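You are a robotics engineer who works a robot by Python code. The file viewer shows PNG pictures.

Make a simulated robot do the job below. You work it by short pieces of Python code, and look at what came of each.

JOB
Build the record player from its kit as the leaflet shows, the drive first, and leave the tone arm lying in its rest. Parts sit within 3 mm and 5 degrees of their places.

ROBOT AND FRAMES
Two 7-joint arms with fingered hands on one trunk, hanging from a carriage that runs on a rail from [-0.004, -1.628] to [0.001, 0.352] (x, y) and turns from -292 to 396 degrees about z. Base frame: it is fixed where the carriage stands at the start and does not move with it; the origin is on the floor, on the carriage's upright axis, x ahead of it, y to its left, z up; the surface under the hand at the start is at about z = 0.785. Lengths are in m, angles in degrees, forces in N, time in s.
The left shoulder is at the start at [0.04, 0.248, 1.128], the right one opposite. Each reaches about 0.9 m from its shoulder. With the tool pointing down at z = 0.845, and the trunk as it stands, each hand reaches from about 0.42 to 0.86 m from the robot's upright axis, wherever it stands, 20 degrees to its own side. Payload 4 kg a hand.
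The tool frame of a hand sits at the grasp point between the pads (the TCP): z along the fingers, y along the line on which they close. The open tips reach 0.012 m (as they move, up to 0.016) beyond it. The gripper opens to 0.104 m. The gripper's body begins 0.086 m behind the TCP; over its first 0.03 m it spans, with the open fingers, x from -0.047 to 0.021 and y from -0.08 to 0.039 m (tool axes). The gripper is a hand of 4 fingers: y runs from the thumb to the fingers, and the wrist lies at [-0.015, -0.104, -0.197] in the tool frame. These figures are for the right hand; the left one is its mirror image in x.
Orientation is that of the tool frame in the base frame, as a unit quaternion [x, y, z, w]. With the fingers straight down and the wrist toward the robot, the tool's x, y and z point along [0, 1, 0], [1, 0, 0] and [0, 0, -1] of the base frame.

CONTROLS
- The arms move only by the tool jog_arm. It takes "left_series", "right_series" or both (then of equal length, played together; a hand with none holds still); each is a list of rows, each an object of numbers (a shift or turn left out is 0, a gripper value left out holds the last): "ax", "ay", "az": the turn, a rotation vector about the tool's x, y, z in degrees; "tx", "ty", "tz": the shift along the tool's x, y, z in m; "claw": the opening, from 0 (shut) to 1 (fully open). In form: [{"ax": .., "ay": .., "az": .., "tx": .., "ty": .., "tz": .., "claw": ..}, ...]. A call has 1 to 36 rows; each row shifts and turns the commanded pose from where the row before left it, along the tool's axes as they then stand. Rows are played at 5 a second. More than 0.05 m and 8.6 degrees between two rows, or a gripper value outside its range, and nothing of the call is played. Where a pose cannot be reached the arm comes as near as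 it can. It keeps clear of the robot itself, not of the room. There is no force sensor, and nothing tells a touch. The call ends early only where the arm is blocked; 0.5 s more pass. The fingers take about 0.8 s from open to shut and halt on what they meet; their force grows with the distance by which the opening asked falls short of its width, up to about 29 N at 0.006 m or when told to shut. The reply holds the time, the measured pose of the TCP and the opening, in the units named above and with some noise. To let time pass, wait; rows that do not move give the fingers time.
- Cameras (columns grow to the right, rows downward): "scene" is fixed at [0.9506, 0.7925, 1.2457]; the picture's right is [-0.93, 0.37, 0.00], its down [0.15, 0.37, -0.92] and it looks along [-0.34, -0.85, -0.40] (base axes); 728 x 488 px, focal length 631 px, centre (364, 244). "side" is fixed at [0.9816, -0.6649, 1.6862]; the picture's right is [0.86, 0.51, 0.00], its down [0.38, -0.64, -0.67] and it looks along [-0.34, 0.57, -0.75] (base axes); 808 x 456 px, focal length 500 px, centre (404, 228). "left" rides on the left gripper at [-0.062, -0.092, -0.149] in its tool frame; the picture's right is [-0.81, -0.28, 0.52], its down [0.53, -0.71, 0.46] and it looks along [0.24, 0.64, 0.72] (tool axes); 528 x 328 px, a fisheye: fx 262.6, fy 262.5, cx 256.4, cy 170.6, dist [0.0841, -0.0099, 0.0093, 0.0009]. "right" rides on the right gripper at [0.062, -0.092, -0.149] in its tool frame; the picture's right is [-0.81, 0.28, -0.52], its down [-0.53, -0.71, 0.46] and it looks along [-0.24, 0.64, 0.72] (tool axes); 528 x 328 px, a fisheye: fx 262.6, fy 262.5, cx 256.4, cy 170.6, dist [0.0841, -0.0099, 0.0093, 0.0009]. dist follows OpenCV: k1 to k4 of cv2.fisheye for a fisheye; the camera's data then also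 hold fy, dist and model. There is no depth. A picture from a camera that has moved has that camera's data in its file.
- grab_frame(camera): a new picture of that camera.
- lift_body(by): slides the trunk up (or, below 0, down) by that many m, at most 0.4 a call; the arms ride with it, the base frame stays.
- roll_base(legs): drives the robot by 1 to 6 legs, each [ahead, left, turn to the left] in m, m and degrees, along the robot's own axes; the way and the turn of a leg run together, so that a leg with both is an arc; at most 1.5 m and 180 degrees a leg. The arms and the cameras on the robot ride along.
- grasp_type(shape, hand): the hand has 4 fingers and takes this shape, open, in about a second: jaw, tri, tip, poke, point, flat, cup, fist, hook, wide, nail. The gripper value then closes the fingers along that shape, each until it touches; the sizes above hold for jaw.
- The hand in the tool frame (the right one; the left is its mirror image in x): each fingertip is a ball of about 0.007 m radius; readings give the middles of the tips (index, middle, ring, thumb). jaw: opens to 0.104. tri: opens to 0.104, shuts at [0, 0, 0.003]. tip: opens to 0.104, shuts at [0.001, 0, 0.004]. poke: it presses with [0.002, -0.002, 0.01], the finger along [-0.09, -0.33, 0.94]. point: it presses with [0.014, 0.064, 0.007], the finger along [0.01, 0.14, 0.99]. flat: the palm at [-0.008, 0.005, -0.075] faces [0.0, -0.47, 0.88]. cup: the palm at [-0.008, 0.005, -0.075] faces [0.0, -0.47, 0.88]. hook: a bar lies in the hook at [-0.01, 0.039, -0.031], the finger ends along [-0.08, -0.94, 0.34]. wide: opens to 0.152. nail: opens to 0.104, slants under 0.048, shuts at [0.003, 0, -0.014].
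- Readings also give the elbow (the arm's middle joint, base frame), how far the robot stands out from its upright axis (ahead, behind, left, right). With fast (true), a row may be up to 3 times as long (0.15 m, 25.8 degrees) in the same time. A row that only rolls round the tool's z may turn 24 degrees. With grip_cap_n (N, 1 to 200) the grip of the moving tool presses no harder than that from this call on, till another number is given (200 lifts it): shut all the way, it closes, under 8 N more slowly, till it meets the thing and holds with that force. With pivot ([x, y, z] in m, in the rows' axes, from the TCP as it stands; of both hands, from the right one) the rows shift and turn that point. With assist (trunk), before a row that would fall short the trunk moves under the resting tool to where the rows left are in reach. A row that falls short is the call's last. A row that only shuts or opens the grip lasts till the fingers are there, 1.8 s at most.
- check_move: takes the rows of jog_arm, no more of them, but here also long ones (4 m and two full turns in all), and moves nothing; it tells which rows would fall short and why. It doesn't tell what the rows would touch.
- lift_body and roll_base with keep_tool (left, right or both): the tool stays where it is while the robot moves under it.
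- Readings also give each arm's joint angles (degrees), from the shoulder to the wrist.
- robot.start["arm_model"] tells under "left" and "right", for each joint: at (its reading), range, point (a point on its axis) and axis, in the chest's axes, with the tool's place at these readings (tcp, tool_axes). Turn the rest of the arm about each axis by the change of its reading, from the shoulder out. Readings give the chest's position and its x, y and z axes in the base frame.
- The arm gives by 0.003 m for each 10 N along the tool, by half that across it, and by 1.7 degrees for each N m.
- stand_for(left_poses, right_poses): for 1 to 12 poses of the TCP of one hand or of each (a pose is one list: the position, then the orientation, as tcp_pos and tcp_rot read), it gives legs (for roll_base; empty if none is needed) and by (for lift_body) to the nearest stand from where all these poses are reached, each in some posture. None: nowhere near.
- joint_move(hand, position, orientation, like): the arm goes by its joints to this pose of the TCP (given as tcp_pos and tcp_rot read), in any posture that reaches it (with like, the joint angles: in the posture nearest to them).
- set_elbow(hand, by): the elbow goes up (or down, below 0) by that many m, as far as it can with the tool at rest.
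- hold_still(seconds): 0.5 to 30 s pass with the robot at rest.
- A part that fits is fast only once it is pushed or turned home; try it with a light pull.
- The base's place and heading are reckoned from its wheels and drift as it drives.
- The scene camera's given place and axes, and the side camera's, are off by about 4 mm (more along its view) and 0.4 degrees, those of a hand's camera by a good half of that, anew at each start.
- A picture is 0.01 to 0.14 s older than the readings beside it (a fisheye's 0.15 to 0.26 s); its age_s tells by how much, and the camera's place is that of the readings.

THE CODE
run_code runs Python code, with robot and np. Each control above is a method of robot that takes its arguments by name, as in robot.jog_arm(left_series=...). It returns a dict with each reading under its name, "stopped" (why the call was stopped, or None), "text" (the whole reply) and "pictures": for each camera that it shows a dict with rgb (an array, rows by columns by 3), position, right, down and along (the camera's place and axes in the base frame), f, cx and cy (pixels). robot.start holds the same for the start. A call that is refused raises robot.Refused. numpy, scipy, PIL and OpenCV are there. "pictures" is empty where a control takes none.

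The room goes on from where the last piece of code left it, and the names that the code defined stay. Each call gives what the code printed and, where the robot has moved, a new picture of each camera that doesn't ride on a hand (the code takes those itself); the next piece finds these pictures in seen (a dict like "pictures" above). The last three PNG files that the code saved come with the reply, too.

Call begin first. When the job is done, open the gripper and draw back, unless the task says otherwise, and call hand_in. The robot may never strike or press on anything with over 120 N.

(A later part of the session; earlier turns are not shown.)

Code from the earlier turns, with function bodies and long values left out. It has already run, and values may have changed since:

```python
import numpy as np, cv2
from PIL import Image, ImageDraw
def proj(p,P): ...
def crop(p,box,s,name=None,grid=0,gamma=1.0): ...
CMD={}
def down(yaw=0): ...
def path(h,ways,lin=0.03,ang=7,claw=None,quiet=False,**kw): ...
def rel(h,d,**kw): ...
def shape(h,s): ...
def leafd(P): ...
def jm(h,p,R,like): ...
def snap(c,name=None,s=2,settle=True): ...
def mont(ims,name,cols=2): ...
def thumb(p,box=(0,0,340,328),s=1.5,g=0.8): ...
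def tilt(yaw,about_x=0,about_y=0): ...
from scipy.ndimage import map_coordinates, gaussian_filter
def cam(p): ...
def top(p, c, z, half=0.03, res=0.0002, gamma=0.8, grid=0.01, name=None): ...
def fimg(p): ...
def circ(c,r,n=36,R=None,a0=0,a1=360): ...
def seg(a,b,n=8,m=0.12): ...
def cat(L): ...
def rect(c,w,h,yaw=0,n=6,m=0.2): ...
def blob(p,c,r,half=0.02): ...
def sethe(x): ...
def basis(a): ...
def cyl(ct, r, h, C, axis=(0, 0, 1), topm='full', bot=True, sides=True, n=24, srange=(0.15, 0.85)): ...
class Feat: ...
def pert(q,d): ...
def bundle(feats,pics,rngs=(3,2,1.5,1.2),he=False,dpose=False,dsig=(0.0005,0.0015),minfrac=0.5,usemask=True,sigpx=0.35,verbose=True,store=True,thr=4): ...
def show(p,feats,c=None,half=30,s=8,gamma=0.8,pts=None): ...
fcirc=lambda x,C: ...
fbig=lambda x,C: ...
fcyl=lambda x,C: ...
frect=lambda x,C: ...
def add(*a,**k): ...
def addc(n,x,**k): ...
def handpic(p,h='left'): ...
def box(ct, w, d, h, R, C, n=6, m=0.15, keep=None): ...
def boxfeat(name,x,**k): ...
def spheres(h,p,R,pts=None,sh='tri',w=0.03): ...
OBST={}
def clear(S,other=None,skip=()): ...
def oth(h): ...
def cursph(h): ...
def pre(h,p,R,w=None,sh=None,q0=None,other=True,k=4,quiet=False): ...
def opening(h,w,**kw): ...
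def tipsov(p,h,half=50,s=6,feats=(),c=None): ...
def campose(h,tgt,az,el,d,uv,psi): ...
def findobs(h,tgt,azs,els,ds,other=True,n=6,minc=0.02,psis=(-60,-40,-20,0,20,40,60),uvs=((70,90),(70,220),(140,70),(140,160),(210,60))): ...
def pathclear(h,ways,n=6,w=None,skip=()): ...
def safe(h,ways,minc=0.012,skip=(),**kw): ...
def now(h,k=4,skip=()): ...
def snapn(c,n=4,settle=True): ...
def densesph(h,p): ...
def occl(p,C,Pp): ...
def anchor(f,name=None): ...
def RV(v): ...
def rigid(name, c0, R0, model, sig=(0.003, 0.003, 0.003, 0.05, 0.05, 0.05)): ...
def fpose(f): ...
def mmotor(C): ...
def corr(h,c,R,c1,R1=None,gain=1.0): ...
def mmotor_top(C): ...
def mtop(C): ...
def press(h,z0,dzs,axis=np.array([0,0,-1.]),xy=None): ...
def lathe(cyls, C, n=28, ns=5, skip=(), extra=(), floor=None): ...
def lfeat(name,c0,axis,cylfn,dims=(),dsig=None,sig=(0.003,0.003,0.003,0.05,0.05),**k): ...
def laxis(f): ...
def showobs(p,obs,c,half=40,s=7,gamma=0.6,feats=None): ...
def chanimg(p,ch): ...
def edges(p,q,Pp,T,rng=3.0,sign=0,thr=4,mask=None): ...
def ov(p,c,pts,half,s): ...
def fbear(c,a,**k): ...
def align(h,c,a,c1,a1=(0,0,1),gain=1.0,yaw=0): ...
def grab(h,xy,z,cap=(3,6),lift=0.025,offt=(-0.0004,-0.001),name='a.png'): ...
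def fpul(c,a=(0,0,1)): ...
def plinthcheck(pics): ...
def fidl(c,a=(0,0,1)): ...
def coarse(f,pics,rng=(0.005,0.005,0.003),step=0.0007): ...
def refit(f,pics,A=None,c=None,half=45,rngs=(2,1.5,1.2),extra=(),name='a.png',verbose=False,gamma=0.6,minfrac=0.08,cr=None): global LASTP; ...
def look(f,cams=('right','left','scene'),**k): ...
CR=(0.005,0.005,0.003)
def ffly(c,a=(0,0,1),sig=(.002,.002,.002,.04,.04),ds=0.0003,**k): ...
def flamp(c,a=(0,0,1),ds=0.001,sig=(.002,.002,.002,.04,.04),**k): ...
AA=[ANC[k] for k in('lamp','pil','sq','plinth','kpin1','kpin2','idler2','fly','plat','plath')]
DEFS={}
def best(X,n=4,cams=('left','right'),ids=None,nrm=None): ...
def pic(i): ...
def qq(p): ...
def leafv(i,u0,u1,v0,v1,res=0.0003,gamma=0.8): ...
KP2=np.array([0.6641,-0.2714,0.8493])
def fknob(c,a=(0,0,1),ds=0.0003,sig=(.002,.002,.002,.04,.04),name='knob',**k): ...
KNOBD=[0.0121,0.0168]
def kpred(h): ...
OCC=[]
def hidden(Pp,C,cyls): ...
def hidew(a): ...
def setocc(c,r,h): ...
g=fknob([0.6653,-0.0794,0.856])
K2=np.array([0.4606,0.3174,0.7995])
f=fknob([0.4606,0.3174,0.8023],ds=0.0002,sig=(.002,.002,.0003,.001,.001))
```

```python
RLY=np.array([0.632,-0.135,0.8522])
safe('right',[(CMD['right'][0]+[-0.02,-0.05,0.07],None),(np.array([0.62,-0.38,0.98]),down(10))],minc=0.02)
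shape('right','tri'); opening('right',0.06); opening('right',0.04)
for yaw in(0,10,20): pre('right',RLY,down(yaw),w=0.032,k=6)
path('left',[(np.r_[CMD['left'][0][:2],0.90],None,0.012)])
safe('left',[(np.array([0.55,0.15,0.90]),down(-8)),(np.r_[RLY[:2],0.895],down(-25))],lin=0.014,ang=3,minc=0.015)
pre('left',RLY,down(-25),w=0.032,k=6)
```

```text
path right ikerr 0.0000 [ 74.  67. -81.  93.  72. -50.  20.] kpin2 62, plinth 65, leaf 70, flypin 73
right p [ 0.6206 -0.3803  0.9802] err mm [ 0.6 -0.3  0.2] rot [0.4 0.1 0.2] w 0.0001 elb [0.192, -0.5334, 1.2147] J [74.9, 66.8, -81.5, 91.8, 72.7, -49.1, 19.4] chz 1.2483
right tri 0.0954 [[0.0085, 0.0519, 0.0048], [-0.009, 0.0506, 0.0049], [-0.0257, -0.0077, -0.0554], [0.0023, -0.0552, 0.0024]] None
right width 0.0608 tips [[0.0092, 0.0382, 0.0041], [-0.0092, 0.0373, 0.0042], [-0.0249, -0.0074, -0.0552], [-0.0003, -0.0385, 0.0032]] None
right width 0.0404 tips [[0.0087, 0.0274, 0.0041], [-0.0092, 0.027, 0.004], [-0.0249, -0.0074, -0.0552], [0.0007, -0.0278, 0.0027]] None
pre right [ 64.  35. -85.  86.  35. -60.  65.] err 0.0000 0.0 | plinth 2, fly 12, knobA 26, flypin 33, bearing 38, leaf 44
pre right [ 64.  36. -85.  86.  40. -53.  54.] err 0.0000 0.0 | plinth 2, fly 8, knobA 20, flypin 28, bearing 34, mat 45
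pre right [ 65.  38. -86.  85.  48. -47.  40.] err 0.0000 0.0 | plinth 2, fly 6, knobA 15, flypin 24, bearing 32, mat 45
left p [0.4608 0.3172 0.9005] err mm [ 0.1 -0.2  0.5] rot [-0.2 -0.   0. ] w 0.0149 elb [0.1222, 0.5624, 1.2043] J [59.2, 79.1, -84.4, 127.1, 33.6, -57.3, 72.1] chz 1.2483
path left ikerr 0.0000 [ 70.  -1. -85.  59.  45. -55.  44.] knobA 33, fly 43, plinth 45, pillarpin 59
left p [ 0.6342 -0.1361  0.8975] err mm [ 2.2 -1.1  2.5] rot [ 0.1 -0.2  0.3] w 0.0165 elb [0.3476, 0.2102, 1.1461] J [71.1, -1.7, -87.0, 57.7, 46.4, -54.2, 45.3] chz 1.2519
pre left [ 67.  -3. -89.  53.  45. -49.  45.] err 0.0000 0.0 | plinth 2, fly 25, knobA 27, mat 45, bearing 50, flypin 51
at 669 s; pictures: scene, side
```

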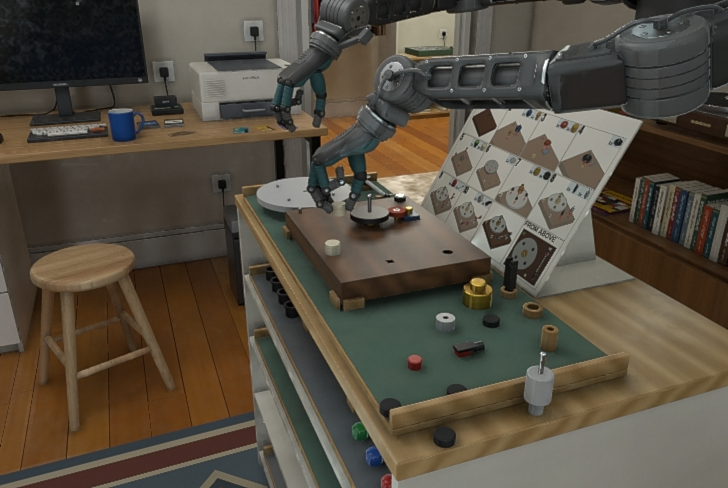

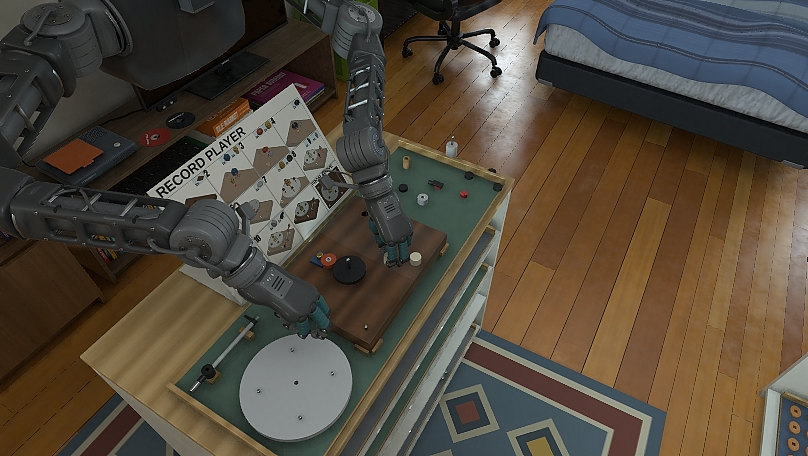

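```python
RLY=np.array([0.640,-0.136,0.8518])
pre('left',RLY,down(-25),w=0.032,k=4); pre('right',RLY,down(-5),w=0.032,k=4,other=False)
path('left',[(RLY+[0,0,0.03],None,0.006),(RLY+[0,0,0.006],None,0.005),(RLY,None,0.001)])
f=fknob(np.r_[RLY[:2],0.8557]); look(f,cams=('left','scene'),half=40,cr=CR,name=None)
opening('left',0.024); opening('left',0.032)
rel('left',[0,0,0.06],lin=0.008)
f=fknob(f.x[:3],sig=(.002,.002,.0005,.002,.002)); look(f,cams=('left','scene','side'),half=30,cr=CR); FK2=f
```

```text
pre left [ 68.  -5. -88.  50.  46. -48.  43.] err 0.0000 0.0 | plinth 2, knobA 25, fly 28, mat 45
pre right [ 65.  32. -86.  84.  34. -62.  70.] err 0.0000 0.0 | plinth 2, fly 18, knobA 30, flypin 40
left p [ 0.6423 -0.1366  0.8552] err mm [ 2.3 -0.6  3.4] rot [ 0.  -0.3  0.3] w 0.0158 elb [0.3373, 0.1851, 1.127] J [67.6, -5.2, -87.6, 49.2, 45.1, -48.8, 42.8] chz 1.2519
coarse [2.8 0.  0. ]
knob [ 642.89 -136.08  856.  ] axis [ 0.0252 -0.0053  0.9997] dims [11.73 16.8 ] n [30, 39]
dpose [('left', [1.9, -0.2, 2.7, -0.7, -5.6, 5.8])]
left width 0.0244 tips [[-0.0094, 0.0192, 0.0038], [0.0087, 0.0198, 0.0046], [0.0247, -0.0074, -0.0552], [0.0, -0.0207, 0.0029]] None
left width 0.0315 tips [[-0.0082, 0.0233, 0.0037], [0.009, 0.024, 0.0041], [0.0247, -0.0074, -0.0552], [0.0, -0.0249, 0.0024]] None
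left p [ 0.6419 -0.1358  0.9155] err mm [1.9 0.2 3.7] rot [ 0.  -0.3  0.3] w 0.0315 elb [0.3525, 0.2046, 1.1543] J [73.0, -2.0, -86.4, 57.1, 48.4, -55.1, 44.0] chz 1.2479
coarse [-0.7  0.7  0. ]
knob [ 642.32 -135.64  855.59] axis [0.0001 0.0003 1.    ] dims [11.9  16.91] n [49, 49, 46]
dpose [('left', [1.8, -0.0, 1.1, -2.8, -1.7, 5.8])]
at 678 s; pictures: scene, side, a.png
```

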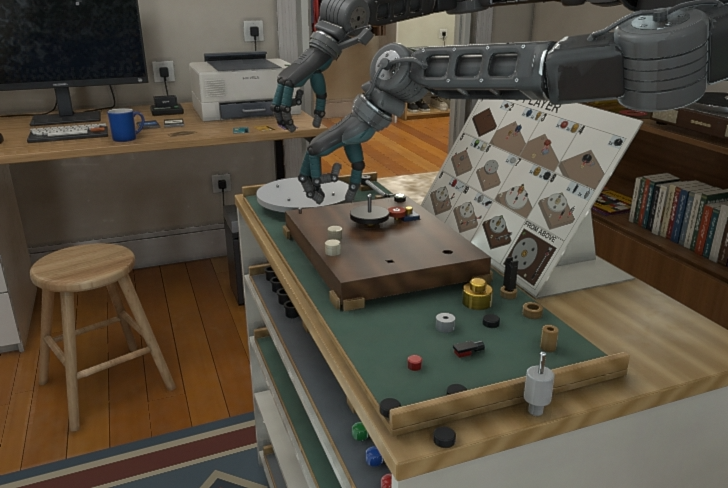

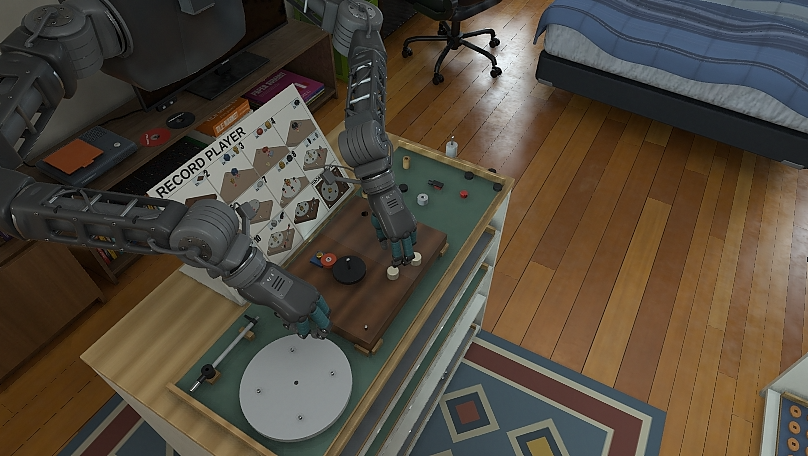

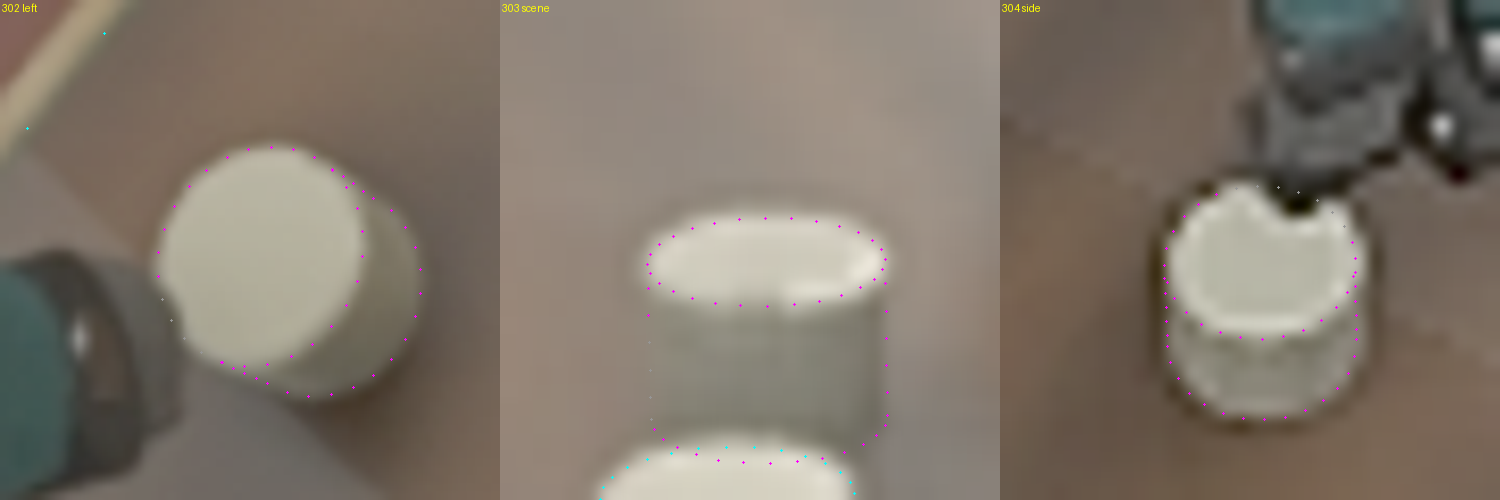

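```python
safe('left',[(np.array([0.64,0.12,0.97]),down(-30))],minc=0.02)
shape('left','fist')
opening('right',0.033)
safe('right',[(np.array([0.642,-0.136,0.93]),down(0)),(np.array([0.642,-0.136,0.878]),None,0.012)],minc=0.012)
f=fknob(FK2.x[:3],sig=(.001,.001,.0003,.002,.002)); look(f,cams=('right','scene'),half=40,name='b.png')
dp=LASTP[0]['dpose'][:3]
grab('right',f.x[:2]-dp[:2],0.8532-dp[2],cap=(3,8),lift=0.03,offt=(-0.0003,-0.0012))
```

```text
path left ikerr 0.0000 [ 75.  39. -81.  88.  64. -54.  23.] knobA 54, plinth 72, fly 88, flypin 103
left p [0.6409 0.1187 0.9722] err mm [ 0.9 -1.3  2.2] rot [-0.1  0.1  0.2] w 0.0315 elb [0.3024, 0.4274, 1.18] J [74.7, 38.9, -80.5, 88.6, 64.3, -54.8, 23.4] chz 1.2471
left fist 0.0002 [[-0.0059, -0.007, -0.0544], [0.01, -0.0078, -0.0521], [0.0245, -0.0096, -0.0583], [-0.0209, 0.0212, -0.0197]] None
right width 0.0345 tips [[0.0096, 0.0243, 0.0039], [-0.0093, 0.0238, 0.0045], [-0.0249, -0.0074, -0.0552], [0.0, -0.0244, 0.0027]] None
path right ikerr 0.0000 [ 70.  35. -88.  87.  40. -60.  65.] plinth 28, fly 30, knobA 32, flypin 48
right p [ 0.6442 -0.1357  0.8776] err mm [ 2.2  0.3 -0.4] rot [0.2 0.1 0. ] w 0.0345 elb [0.3126, -0.4059, 1.1567] J [70.7, 34.5, -89.5, 85.9, 40.9, -58.9, 65.8] chz 1.2473
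knob [ 642.46 -135.33  855.87] axis [0.0001 0.0002 1.    ] dims [11.99 16.7 ] n [40, 52]
dpose [('right', [1.1, 0.2, 0.3, 2.6, -1.6, -4.2])]
right p [ 0.6436 -0.135   0.8525] err mm [ 1.1  0.2 -0.4] rot [0.2 0.1 0. ] w 0.0345 elb [0.3053, -0.4023, 1.14] J [68.4, 33.3, -89.9, 83.4, 38.7, -56.8, 66.5] chz 1.2473
right width 0.0165 tips [[0.0091, 0.0139, 0.0035], [-0.0079, 0.0159, 0.004], [-0.0245, -0.0069, -0.0596], [0.0002, -0.0172, 0.003]] None
right width 0.0145 tips [[0.0091, 0.0139, 0.0035], [-0.0092, 0.0154, 0.0039], [-0.0248, -0.0045, -0.0642], [0.0015, -0.0164, 0.0029]] None
right p [ 0.6451 -0.1349  0.8828] err mm [ 2.6  0.3 -0.1] rot [0.1 0.1 0. ] w 0.0141 elb [0.3093, -0.4066, 1.1569] J [71.1, 34.6, -89.5, 86.1, 41.2, -59.2, 65.7] chz 1.2477
0.0141 [[0.0091, 0.0139, 0.0035], [-0.0092, 0.0154, 0.0039], [-0.0251, -0.0039, -0.0644], [0.0015, -0.0164, 0.0029]]
at 694 s; pictures: scene, side, b.png, a.png
```

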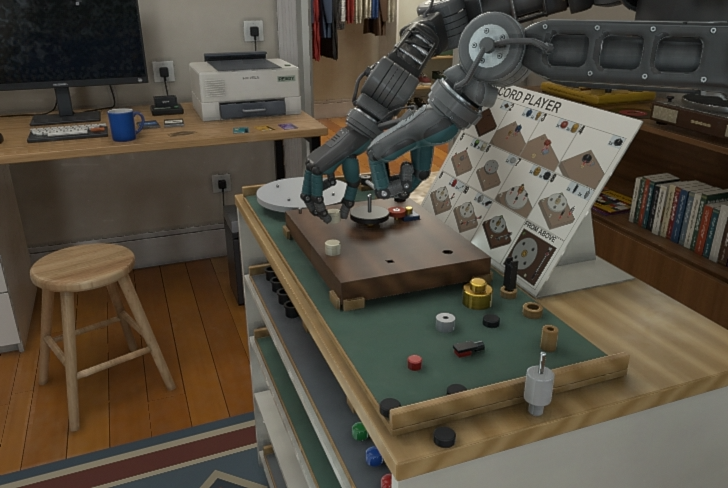

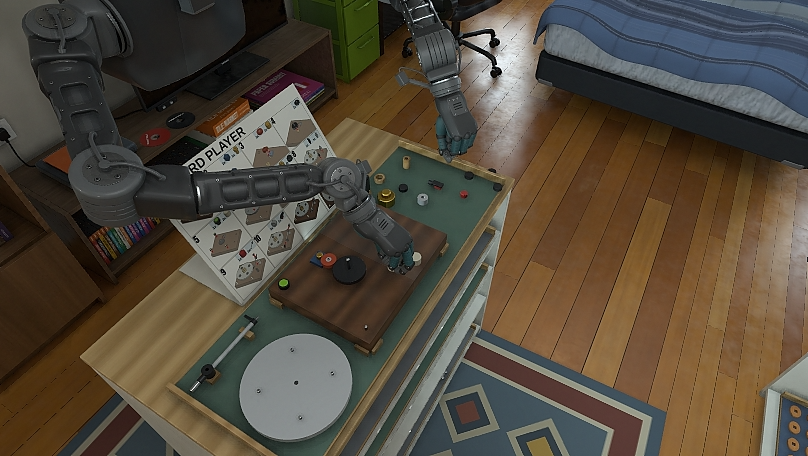

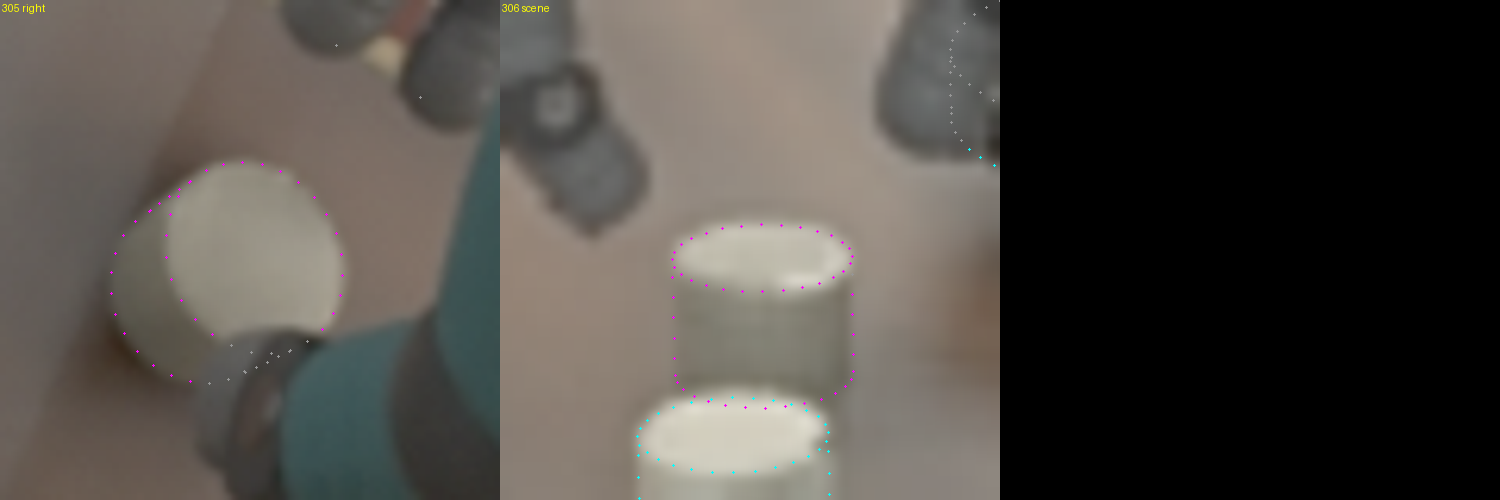

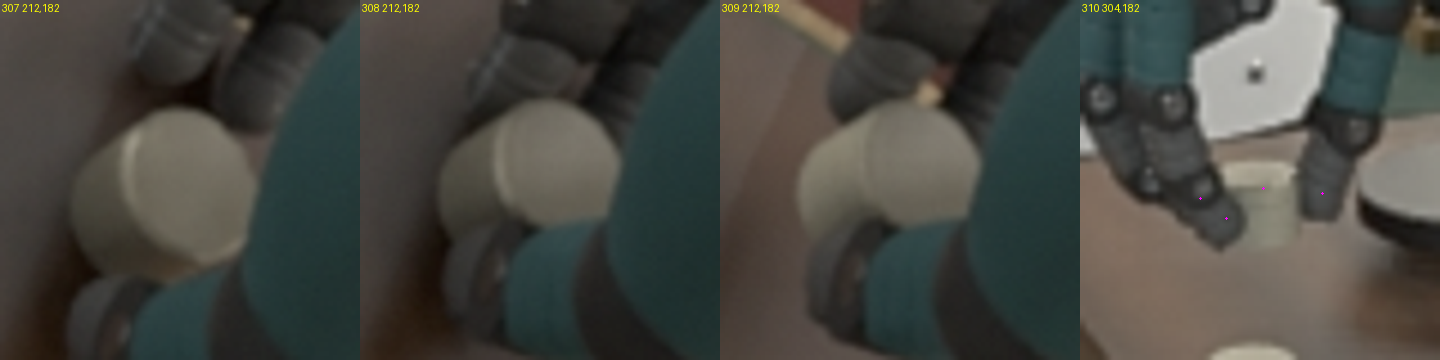

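```python
KB=0.8529-0.8385
safe('right',[(np.array([0.6635,-0.2714,0.883]),down(5))],lin=0.012,ang=3)
rel('right',[0,0,-0.012],lin=0.004)
O=findobs('left',KP2+[0,0,0.005],(90,100,110,120,130),(22,28,34),(0.2,0.23,0.26),psis=(15,30,45,60),n=8,uvs=((70,90),(100,160),(140,70),(140,160),(210,60),(210,130)))
```

```text
path right ikerr 0.0000 [ 72.  48. -89.  83.  54. -46.  44.] kpin2 24, plinth 33, fly 34, flypin 46
right p [ 0.665  -0.2716  0.8834] err mm [ 1.5 -0.2  0.4] rot [ 0.1 -0.1  0.1] w 0.0141 elb [0.2662, -0.4698, 1.1702] J [70.8, 47.8, -88.1, 82.0, 53.8, -45.7, 43.1] chz 1.2499
right p [ 0.6649 -0.2705  0.8706] err mm [ 1.4  0.9 -0.4] rot [ 0.1 -0.1  0.1] w 0.0141 elb [0.2712, -0.4667, 1.1638] J [69.6, 47.1, -88.2, 80.8, 52.9, -44.6, 43.5] chz 1.2499
0 (120, 34, 0.2, (443, 90), 30) [ 0.7471 -0.1397  0.8805] [ 66. -13. -86.  26.  28. -18.  35.] other 50, knobA 52, plinth 55
1 (120, 28, 0.2, (443, 90), 30) [ 0.7459 -0.1376  0.8727] [ 59. -11. -70.  30.   7. -14.  40.] knobA 39, plinth 43, leaf 50
2 (130, 28, 0.2, (443, 90), 45) [ 0.7325 -0.1384  0.9048] [ 62.  -5. -84.  47. -15. -31.  65.] flypin 46, other 54, knobA 58
3 (130, 28, 0.2, (373, 70), 30) [ 0.7189 -0.1474  0.8673] [ 65. -10. -88.  37.  20. -25.  37.] plinth 38, knobA 40, flypin 47
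4 (130, 34, 0.2, (413, 160), 15) [ 0.7193 -0.167   0.875 ] [ 57. -10. -68.  37.   6. -19.  50.] other 37, leaf 45, plinth 46
5 (130, 28, 0.2, (443, 90), 60) [ 0.7361 -0.1569  0.9358] [ 63.  -5. -86.  48. -25. -29.  63.] flypin 46, other 47, fly 62
6 (130, 22, 0.2, (373, 70), 45) [ 0.7261 -0.1558  0.8907] [ 61.  -7. -82.  43. -10. -23.  44.] flypin 39, other 46, fly 46
7 (120, 22, 0.2, (443, 90), 60) [ 0.7507 -0.164   0.931 ] [  71.   -8. -108.   37.  -56.  -22.  118.] flypin 50, fly 51, other 55
at 698 s; pictures: scene, side
```

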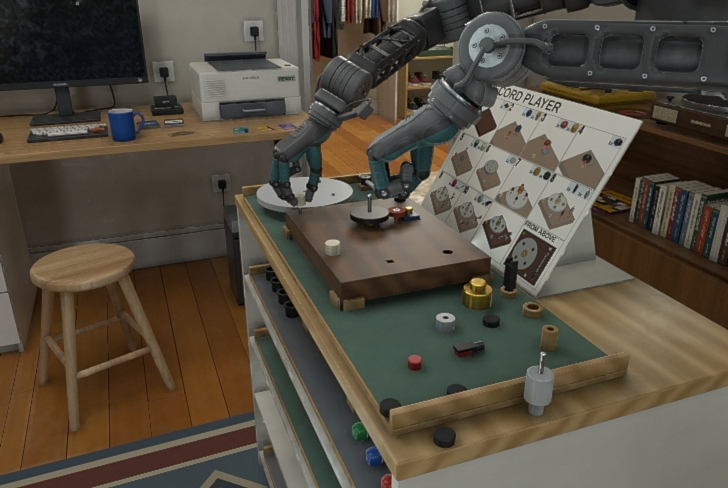

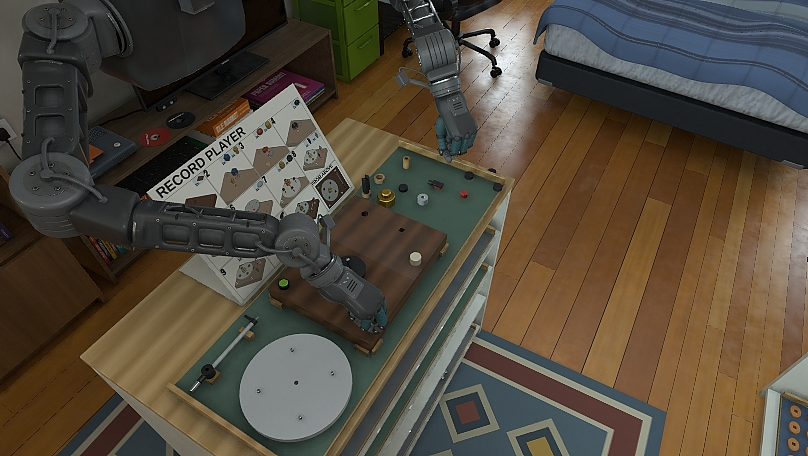

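```python
p,R=O[2]
safe('left',[(p+[-0.02,0.06,0.05],R),(p,R,0.02)],minc=0.02)
c0=kpred('right'); f=fknob(c0); setocc(c0,*KNOBD)
look(f,cams=('left','right','scene'),half=40,cr=CR); print('bottom-pin',(f.x[:3]-laxis(f)*KNOBD[1]-KP2)*1000)
```

```text
path left ikerr 0.0000 [ 59.  -5. -79.  47. -17. -30.  61.] flypin 46, other 54, knobA 58, fly 62
left p [ 0.7338 -0.1383  0.9077] err mm [1.3 0.1 2.9] rot [-0.4  0.4  0.1] w 0.096 elb [0.3278, 0.1935, 1.1028] J [62.3, -4.5, -84.8, 47.3, -13.8, -30.8, 65.3] chz 1.2496
coarse [ 3.5 -0.7 -2.8]
knob [ 667.2  -271.35  870.12] axis [-0.0233  0.005   0.9997] dims [11.74 16.84] n [19, 19, 15]
dpose [('left', [0.4, -0.2, -0.4, -2.5, 0.3, 2.3]), ('right', [1.5, 0.3, -1.1, 5.0, 1.5, -0.7])]
bottom-pin [ 3.4943 -0.0358  4.0214]
at 701 s; pictures: scene, side, a.png
```

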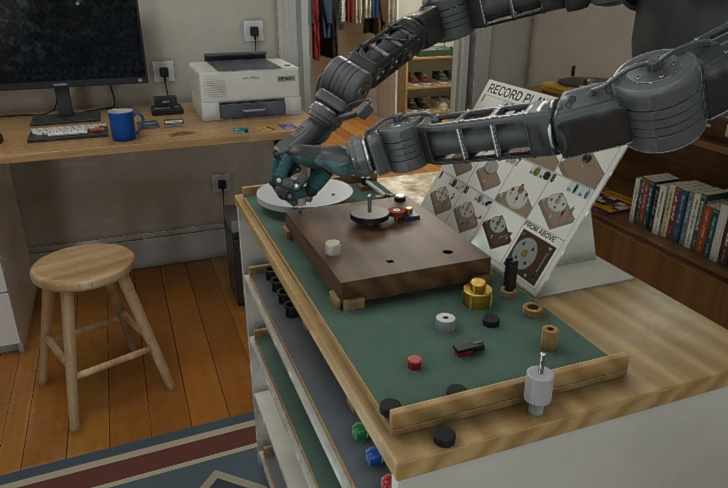

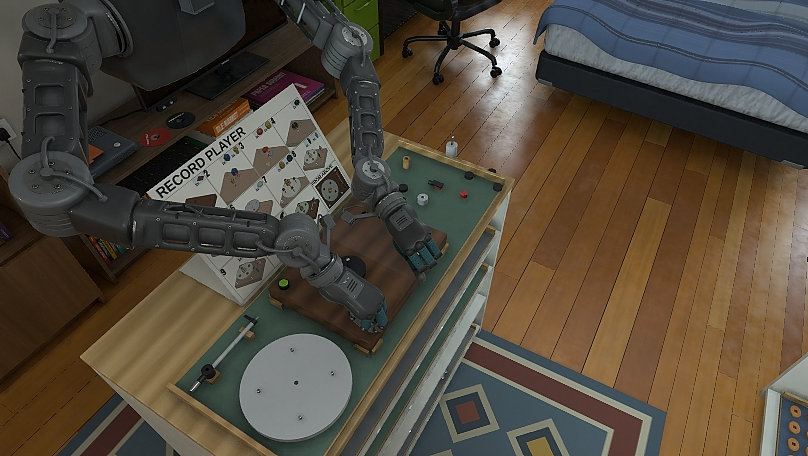

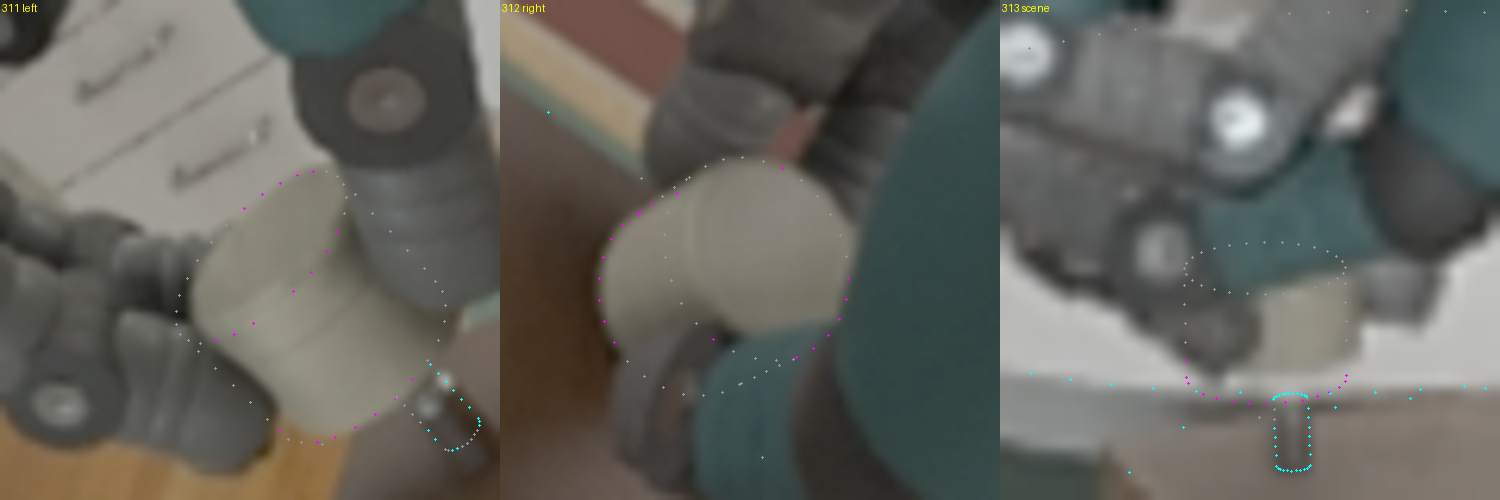

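```python
f=fknob(c0+[0.002,0,0.0]); refit(f,LASTP,half=40,cr=(0.0015,0.0015,0.0015)); print('bottom-pin',(f.x[:3]-laxis(f)*KNOBD[1]-KP2)*1000, (f.x[:3]-CMD['right'][0])*1000)
```

```text
coarse [ 0.7  0.7 -1.4]
knob [ 667.01 -271.07  870.47] axis [-0.0219  0.0133  0.9997] dims [11.75 16.72] n [16, 20, 18]
dpose [('left', [0.2, 0.0, -0.2, -2.5, 0.4, 2.1]), ('right', [1.6, 0.3, -1.1, 4.7, 1.9, -0.5])]
bottom-pin [3.2811 0.1112 4.3781] [ 3.5137  0.3347 -0.5274]
at 701 s; pictures: a.png
```

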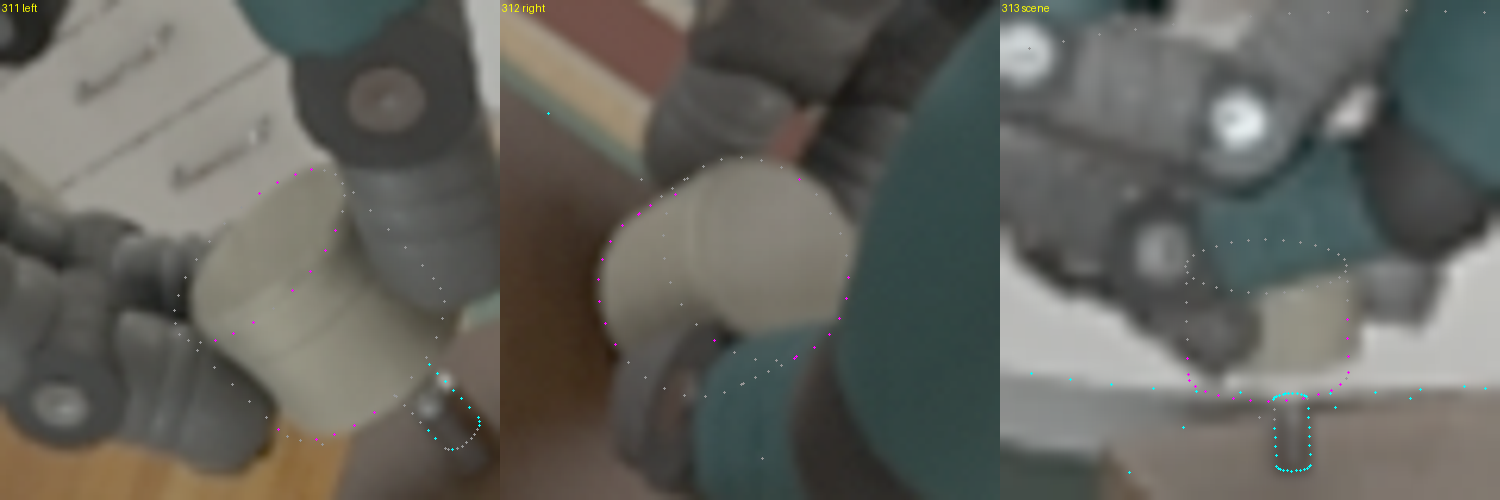

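```python
PP=LASTP
f=fknob(c0+[0.0015,0,0.001]); refit(f,PP[:2],half=40,cr=(0.0022,0.0022,0.0015),name=None); print('bottom-pin',(f.x[:3]-laxis(f)*KNOBD[1]-KP2)*1000, (f.x[:3]-CMD['right'][0])*1000)
refit(f,PP,half=40,rngs=(1.2,1.0)); print('bottom-pin',(f.x[:3]-laxis(f)*KNOBD[1]-KP2)*1000, (f.x[:3]-CMD['right'][0])*1000)
```

```text
coarse [ 0.7  0.7 -1.4]
knob [ 666.01 -270.36  873.  ] axis [-0.0059  0.0309  0.9995] dims [11.81 16.85] n [10, 26]
dpose [('left', [0.5, 0.7, -0.4, -2.8, 0.6, 2.4]), ('right', [1.6, 0.3, -1.1, 4.7, 1.9, -0.6])]
bottom-pin [2.0123 0.5192 6.9118] [2.5126 1.0377 2.0035]
knob [ 666.02 -270.25  872.96] axis [-0.004   0.0388  0.9992] dims [11.84 16.74] n [10, 26, 10]
dpose [('left', [0.5, 0.7, -0.4, -2.2, 0.2, 2.1]), ('right', [1.6, 0.3, -1.1, 4.6, 1.5, -0.6])]
bottom-pin [1.9874 0.4993 6.8728] [2.5195 1.1511 1.96  ]
at 701 s; pictures: a.png
```

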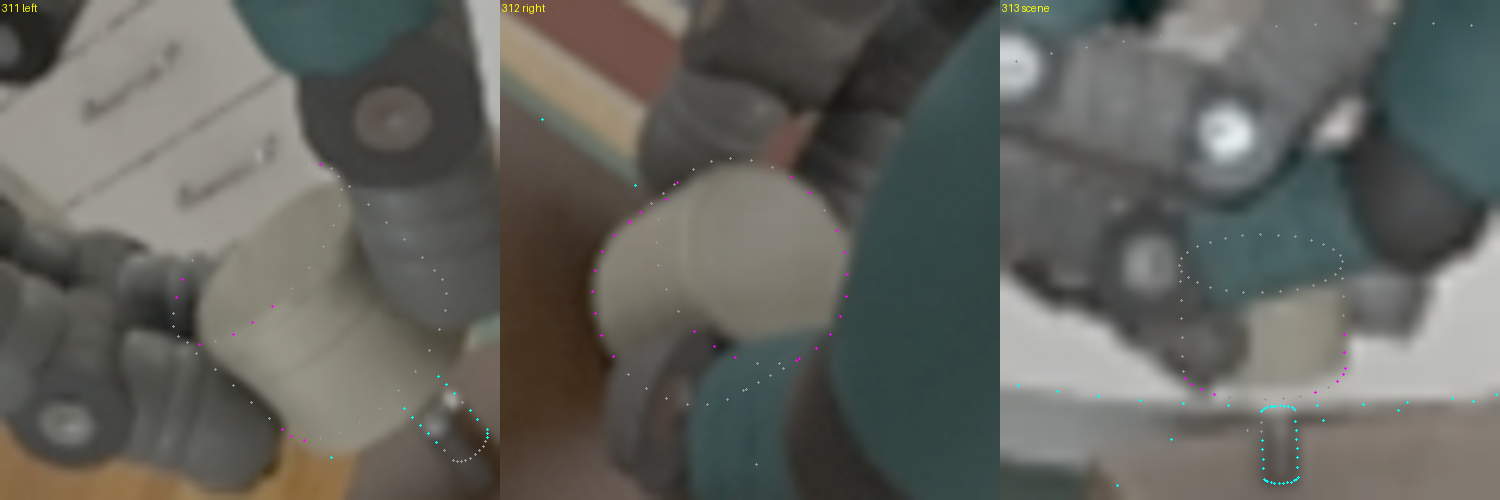

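```python
def full(p,feats,s=2.8,gamma=0.7,box=None):
    q=cam(p); H,W=p['rgb'].shape[:2]; x0,y0,x1,y1=box or (0,0,W,H); im=crop(p,(x0,y0,x1,y1),s,gamma=gamma); d=ImageDraw.Draw(im)
    for f in feats:
        Pp,T=f.fn(f.x,q['position']); ok=T.any(1)&((Pp-q['position'])@q['along']>0); uv=proj(q,Pp[ok])
        oc=occl(p,q['position'],Pp[ok]) if 'cmd' in p and ok.any() else np.zeros(ok.sum(),bool)
        for (u,v),o in zip(uv,oc):
            X,Y=(u-x0+.5)*s,(v-y0+.5)*s; d.ellipse([X-1,Y-1,X+1,Y+1],fill=(120,120,120) if o else ((0,255,255) if f.name[0]=='A' else (255,0,255)))
    return im
full(PP[0],AA+[f]).save('a.png')
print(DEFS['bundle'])
```

```text
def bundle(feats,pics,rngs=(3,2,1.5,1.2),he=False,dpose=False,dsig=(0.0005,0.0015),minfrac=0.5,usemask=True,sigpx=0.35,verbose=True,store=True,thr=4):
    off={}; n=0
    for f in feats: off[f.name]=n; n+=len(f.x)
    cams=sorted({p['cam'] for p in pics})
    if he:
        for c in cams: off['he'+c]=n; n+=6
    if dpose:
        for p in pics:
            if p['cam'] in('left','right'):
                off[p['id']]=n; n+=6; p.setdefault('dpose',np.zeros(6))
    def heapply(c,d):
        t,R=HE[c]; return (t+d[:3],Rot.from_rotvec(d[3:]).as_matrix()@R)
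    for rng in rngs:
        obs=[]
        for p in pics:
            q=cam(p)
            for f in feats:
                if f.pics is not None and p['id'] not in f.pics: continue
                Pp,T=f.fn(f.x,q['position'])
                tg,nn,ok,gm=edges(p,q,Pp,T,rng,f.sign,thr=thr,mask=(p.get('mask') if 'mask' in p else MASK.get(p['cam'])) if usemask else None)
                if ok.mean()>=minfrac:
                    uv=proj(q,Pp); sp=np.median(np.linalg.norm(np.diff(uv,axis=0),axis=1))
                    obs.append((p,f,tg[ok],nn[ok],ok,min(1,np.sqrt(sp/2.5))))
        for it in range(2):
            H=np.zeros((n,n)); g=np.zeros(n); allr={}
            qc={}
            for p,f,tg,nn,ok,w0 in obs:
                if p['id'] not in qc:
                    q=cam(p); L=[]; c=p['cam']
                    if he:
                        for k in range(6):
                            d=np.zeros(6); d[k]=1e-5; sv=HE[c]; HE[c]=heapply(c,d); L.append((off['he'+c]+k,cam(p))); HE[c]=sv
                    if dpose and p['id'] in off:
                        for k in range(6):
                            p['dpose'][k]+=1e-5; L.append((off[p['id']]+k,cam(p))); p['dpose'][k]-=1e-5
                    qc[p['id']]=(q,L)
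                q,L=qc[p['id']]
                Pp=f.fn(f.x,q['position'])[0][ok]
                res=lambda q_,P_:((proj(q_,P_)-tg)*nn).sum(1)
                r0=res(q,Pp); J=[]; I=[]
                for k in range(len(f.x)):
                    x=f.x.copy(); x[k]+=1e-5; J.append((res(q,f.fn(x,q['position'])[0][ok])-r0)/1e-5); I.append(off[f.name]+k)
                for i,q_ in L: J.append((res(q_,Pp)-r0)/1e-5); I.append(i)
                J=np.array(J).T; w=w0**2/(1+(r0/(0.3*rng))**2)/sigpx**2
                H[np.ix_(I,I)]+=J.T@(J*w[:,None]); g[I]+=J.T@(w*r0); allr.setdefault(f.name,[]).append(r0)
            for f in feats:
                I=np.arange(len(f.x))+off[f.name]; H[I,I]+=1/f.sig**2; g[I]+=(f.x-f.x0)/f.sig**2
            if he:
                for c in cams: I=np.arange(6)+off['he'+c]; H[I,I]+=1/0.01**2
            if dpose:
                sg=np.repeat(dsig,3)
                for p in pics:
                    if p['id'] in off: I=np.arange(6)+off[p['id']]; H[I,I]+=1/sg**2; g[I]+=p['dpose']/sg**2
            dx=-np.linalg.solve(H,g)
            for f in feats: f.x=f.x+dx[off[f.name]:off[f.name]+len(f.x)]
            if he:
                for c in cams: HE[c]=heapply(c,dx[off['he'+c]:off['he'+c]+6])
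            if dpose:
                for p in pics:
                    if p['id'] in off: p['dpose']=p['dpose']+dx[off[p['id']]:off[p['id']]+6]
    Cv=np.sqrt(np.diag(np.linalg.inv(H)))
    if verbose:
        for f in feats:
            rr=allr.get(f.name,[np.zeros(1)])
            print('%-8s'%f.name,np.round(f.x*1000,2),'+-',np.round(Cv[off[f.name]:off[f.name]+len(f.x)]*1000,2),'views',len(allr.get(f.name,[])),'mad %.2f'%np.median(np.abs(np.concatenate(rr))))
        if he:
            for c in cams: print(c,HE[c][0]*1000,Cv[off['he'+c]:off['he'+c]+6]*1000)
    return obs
at 701 s; pictures: a.png
```

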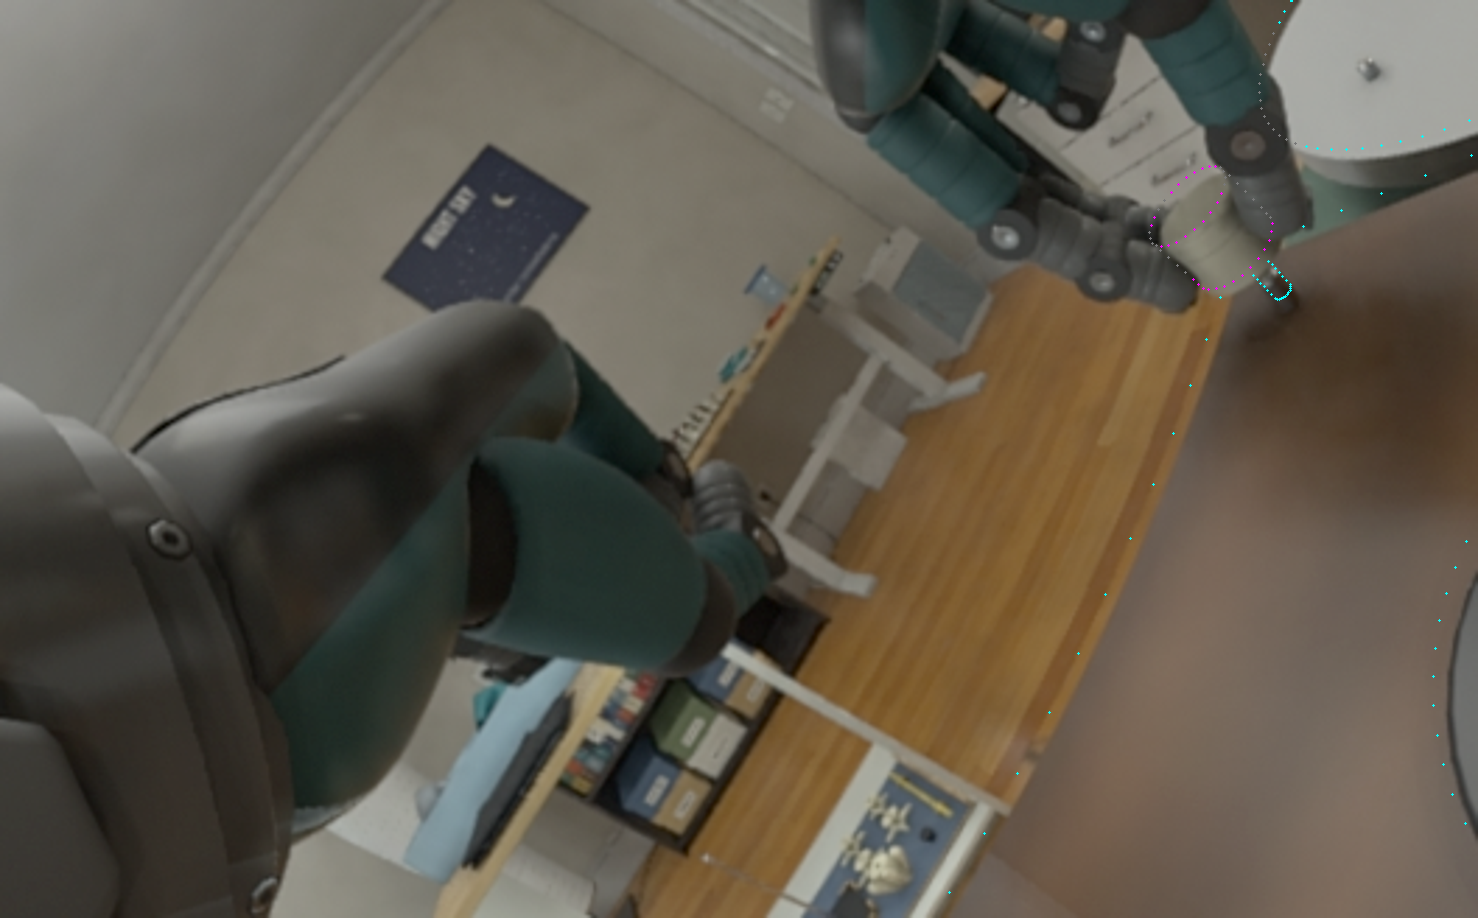

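```python
def coarsepose(p,A,rng=0.004,step=0.0008):
    if p['cam'] not in('left','right') or p.get('_cp'): return
    p['dpose']=np.zeros(6); q=cam(p); L=[]
    for f in A:
        Pp,T=f.fn(f.x,q['position']); uv=proj(q,Pp); H,W=p['rgb'].shape[:2]
        ok=T.any(1)&((Pp-q['position'])@q['along']>0)&(uv[:,0]>8)&(uv[:,0]<W-8)&(uv[:,1]>8)&(uv[:,1]<H-8)
        if ok.sum()<3: continue
        ok[ok]=~occl(p,q['position'],Pp[ok]); 
        if ok.sum()<3: continue
        sp=np.median(np.linalg.norm(np.diff(uv,axis=0),axis=1)); L.append((Pp[ok],T[ok],np.full(ok.sum(),min(1,sp/2.5))))
    if not L: return
    Pp=np.concatenate([l[0] for l in L]); T=np.concatenate([l[1] for l in L]); w=np.concatenate([l[2] for l in L])
    g=np.meshgrid(*[np.arange(-np.floor(rng/step),np.floor(rng/step)+0.1)*step]*3,indexing='ij'); D=np.stack([a.ravel() for a in g],1)
    uv=proj(q,Pp); t=proj(q,Pp+T*1e-4)-uv; t/=np.linalg.norm(t,axis=1,keepdims=True); n=np.stack([t[:,1],-t[:,0]],1)
    F=fimg(p); U=proj(q,Pp[None]-D[:,None]); G=0
    for k in range(3):
        a=map_coordinates(F[k],[U[...,1]+0.9*n[:,1],U[...,0]+0.9*n[:,0]],order=1,mode='nearest'); b=map_coordinates(F[k],[U[...,1]-0.9*n[:,1],U[...,0]-0.9*n[:,0]],order=1,mode='nearest'); G=G+(a-b)**2
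    G=np.sqrt(G/3); sc=((G/(G+10))*w).sum(1)/w.sum()-0.5*0.01*((D/0.002)**2).sum(1)
    p['dpose'][:3]=D[np.argmax(sc)]; p['_cp']=True
_refit0=refit
def refit(f,pics,A=None,**k):
    for p in pics: coarsepose(p,AA if A is None else A)
    return _refit0(f,pics,A=A,**k)
coarsepose(PP[0],AA); print(PP[0]['dpose'])
f=fknob(c0+[0.0015,0,0.001]); refit(f,PP[:2],half=40,cr=(0.0022,0.0022,0.0022),name=None); print('bottom-pin',(f.x[:3]-laxis(f)*KNOBD[1]-KP2)*1000, (f.x[:3]-CMD['right'][0])*1000)
refit(f,PP,half=40,rngs=(1.2,1.0)); print('bottom-pin',(f.x[:3]-laxis(f)*KNOBD[1]-KP2)*1000, (f.x[:3]-CMD['right'][0])*1000)
full(PP[0],AA+[f],s=3,box=(300,0,528,328)).save('b.png')
```

```text
[0.0008 0.     0.004  0.     0.     0.    ]
coarse [0.  0.7 0. ]
knob [ 665.5  -270.8   874.03] axis [ 0.0148 -0.0102  0.9998] dims [11.89 16.89] n [26, 20]
dpose [('left', [1.2, -0.3, 2.7, -3.6, 1.6, 2.5]), ('right', [1.6, 0.3, -1.1, 4.7, 1.9, -0.6])]
bottom-pin [1.1482 0.7727 7.9351] [1.9968 0.601  3.0324]
knob [ 665.51 -270.83  873.96] axis [ 0.0132 -0.0109  0.9999] dims [11.89 16.85] n [25, 21, 13]
dpose [('left', [1.3, -0.4, 2.7, -3.4, 1.5, 2.3]), ('right', [1.6, 0.3, -1.1, 4.6, 1.6, -0.6])]
bottom-pin [1.1892 0.7544 7.8657] [2.0113 0.5719 2.9633]
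at 701 s; pictures: a.png, b.png
```

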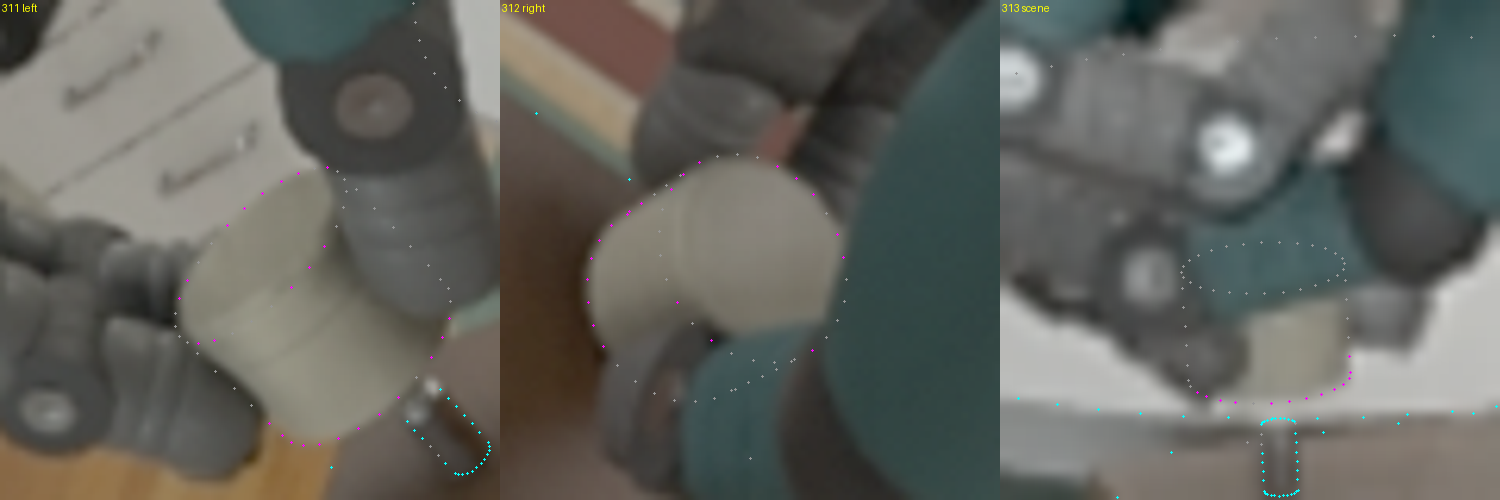

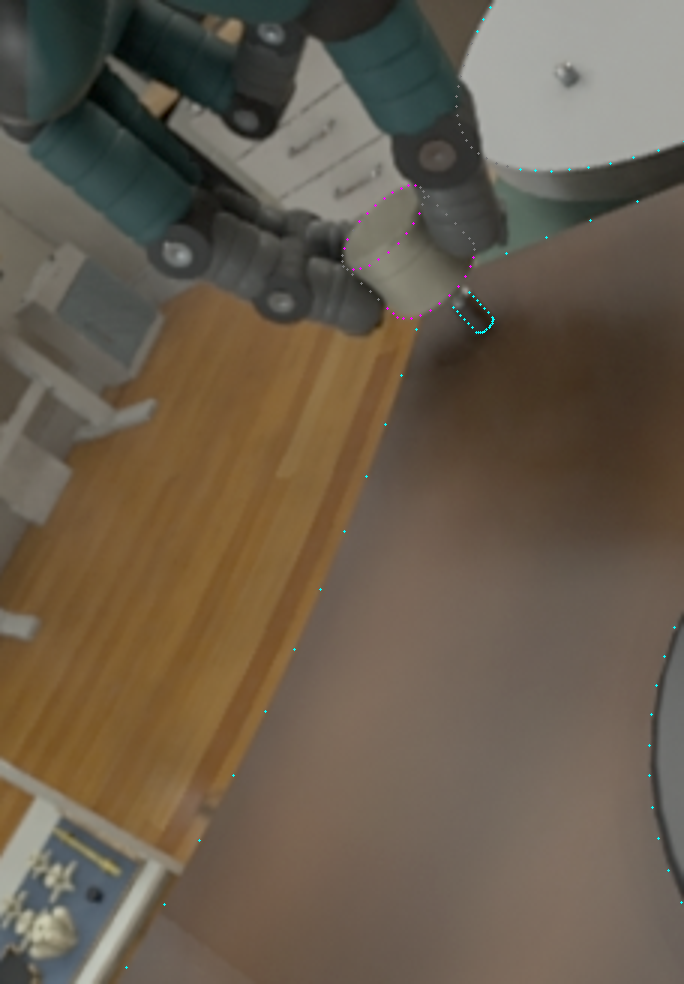

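```python
def step(h,f,d,mk,tgt,hh,cams=('left','right','scene'),lin=0.002,cr=(0.0008,0.0008,0.0015),occ=None,half=40,**k):
    c0=f.x[:3].copy(); d=np.array(d,float)
    if np.abs(d[:2]).max()>0: rel(h,[d[0],d[1],0],lin=0.002,quiet=True)
    if d[2]: rel(h,[0,0,d[2]],lin=lin)
    g=mk(c0+d)
    if occ: setocc(c0+d,*occ)
    look(g,cams=cams,half=half,cr=cr,**k); print('bottom-target',(g.x[:3]-laxis(g)*hh-tgt)*1000,'top-target',(g.x[:2]-tgt[:2])*1000); return g
f=step('right',f,[-0.0013,-0.0007,-0.0057],fknob,KP2,KNOBD[1],occ=KNOBD)
```

```text
right p [ 0.6644 -0.2724  0.8645] err mm [ 2.2 -0.3 -0.8] rot [ 0.1 -0.1  0.1] w 0.014 elb [0.2692, -0.4645, 1.1632] J [70.2, 47.1, -89.7, 80.8, 52.9, -43.7, 44.2] chz 1.2496
coarse [ 0.7 -0.7  0.7]
knob [ 664.7  -272.26  869.17] axis [ 0.0559 -0.0149  0.9983] dims [11.83 17.19] n [31, 22, 11]
dpose [('left', [1.3, -0.6, 2.6, -2.9, 0.4, 2.1]), ('right', [1.5, -0.3, -0.2, 4.9, 3.0, 0.1])]
bottom-target [-0.3443 -0.6061  3.1003] top-target [ 0.5955 -0.8558]
at 703 s; pictures: scene, side, a.png
```

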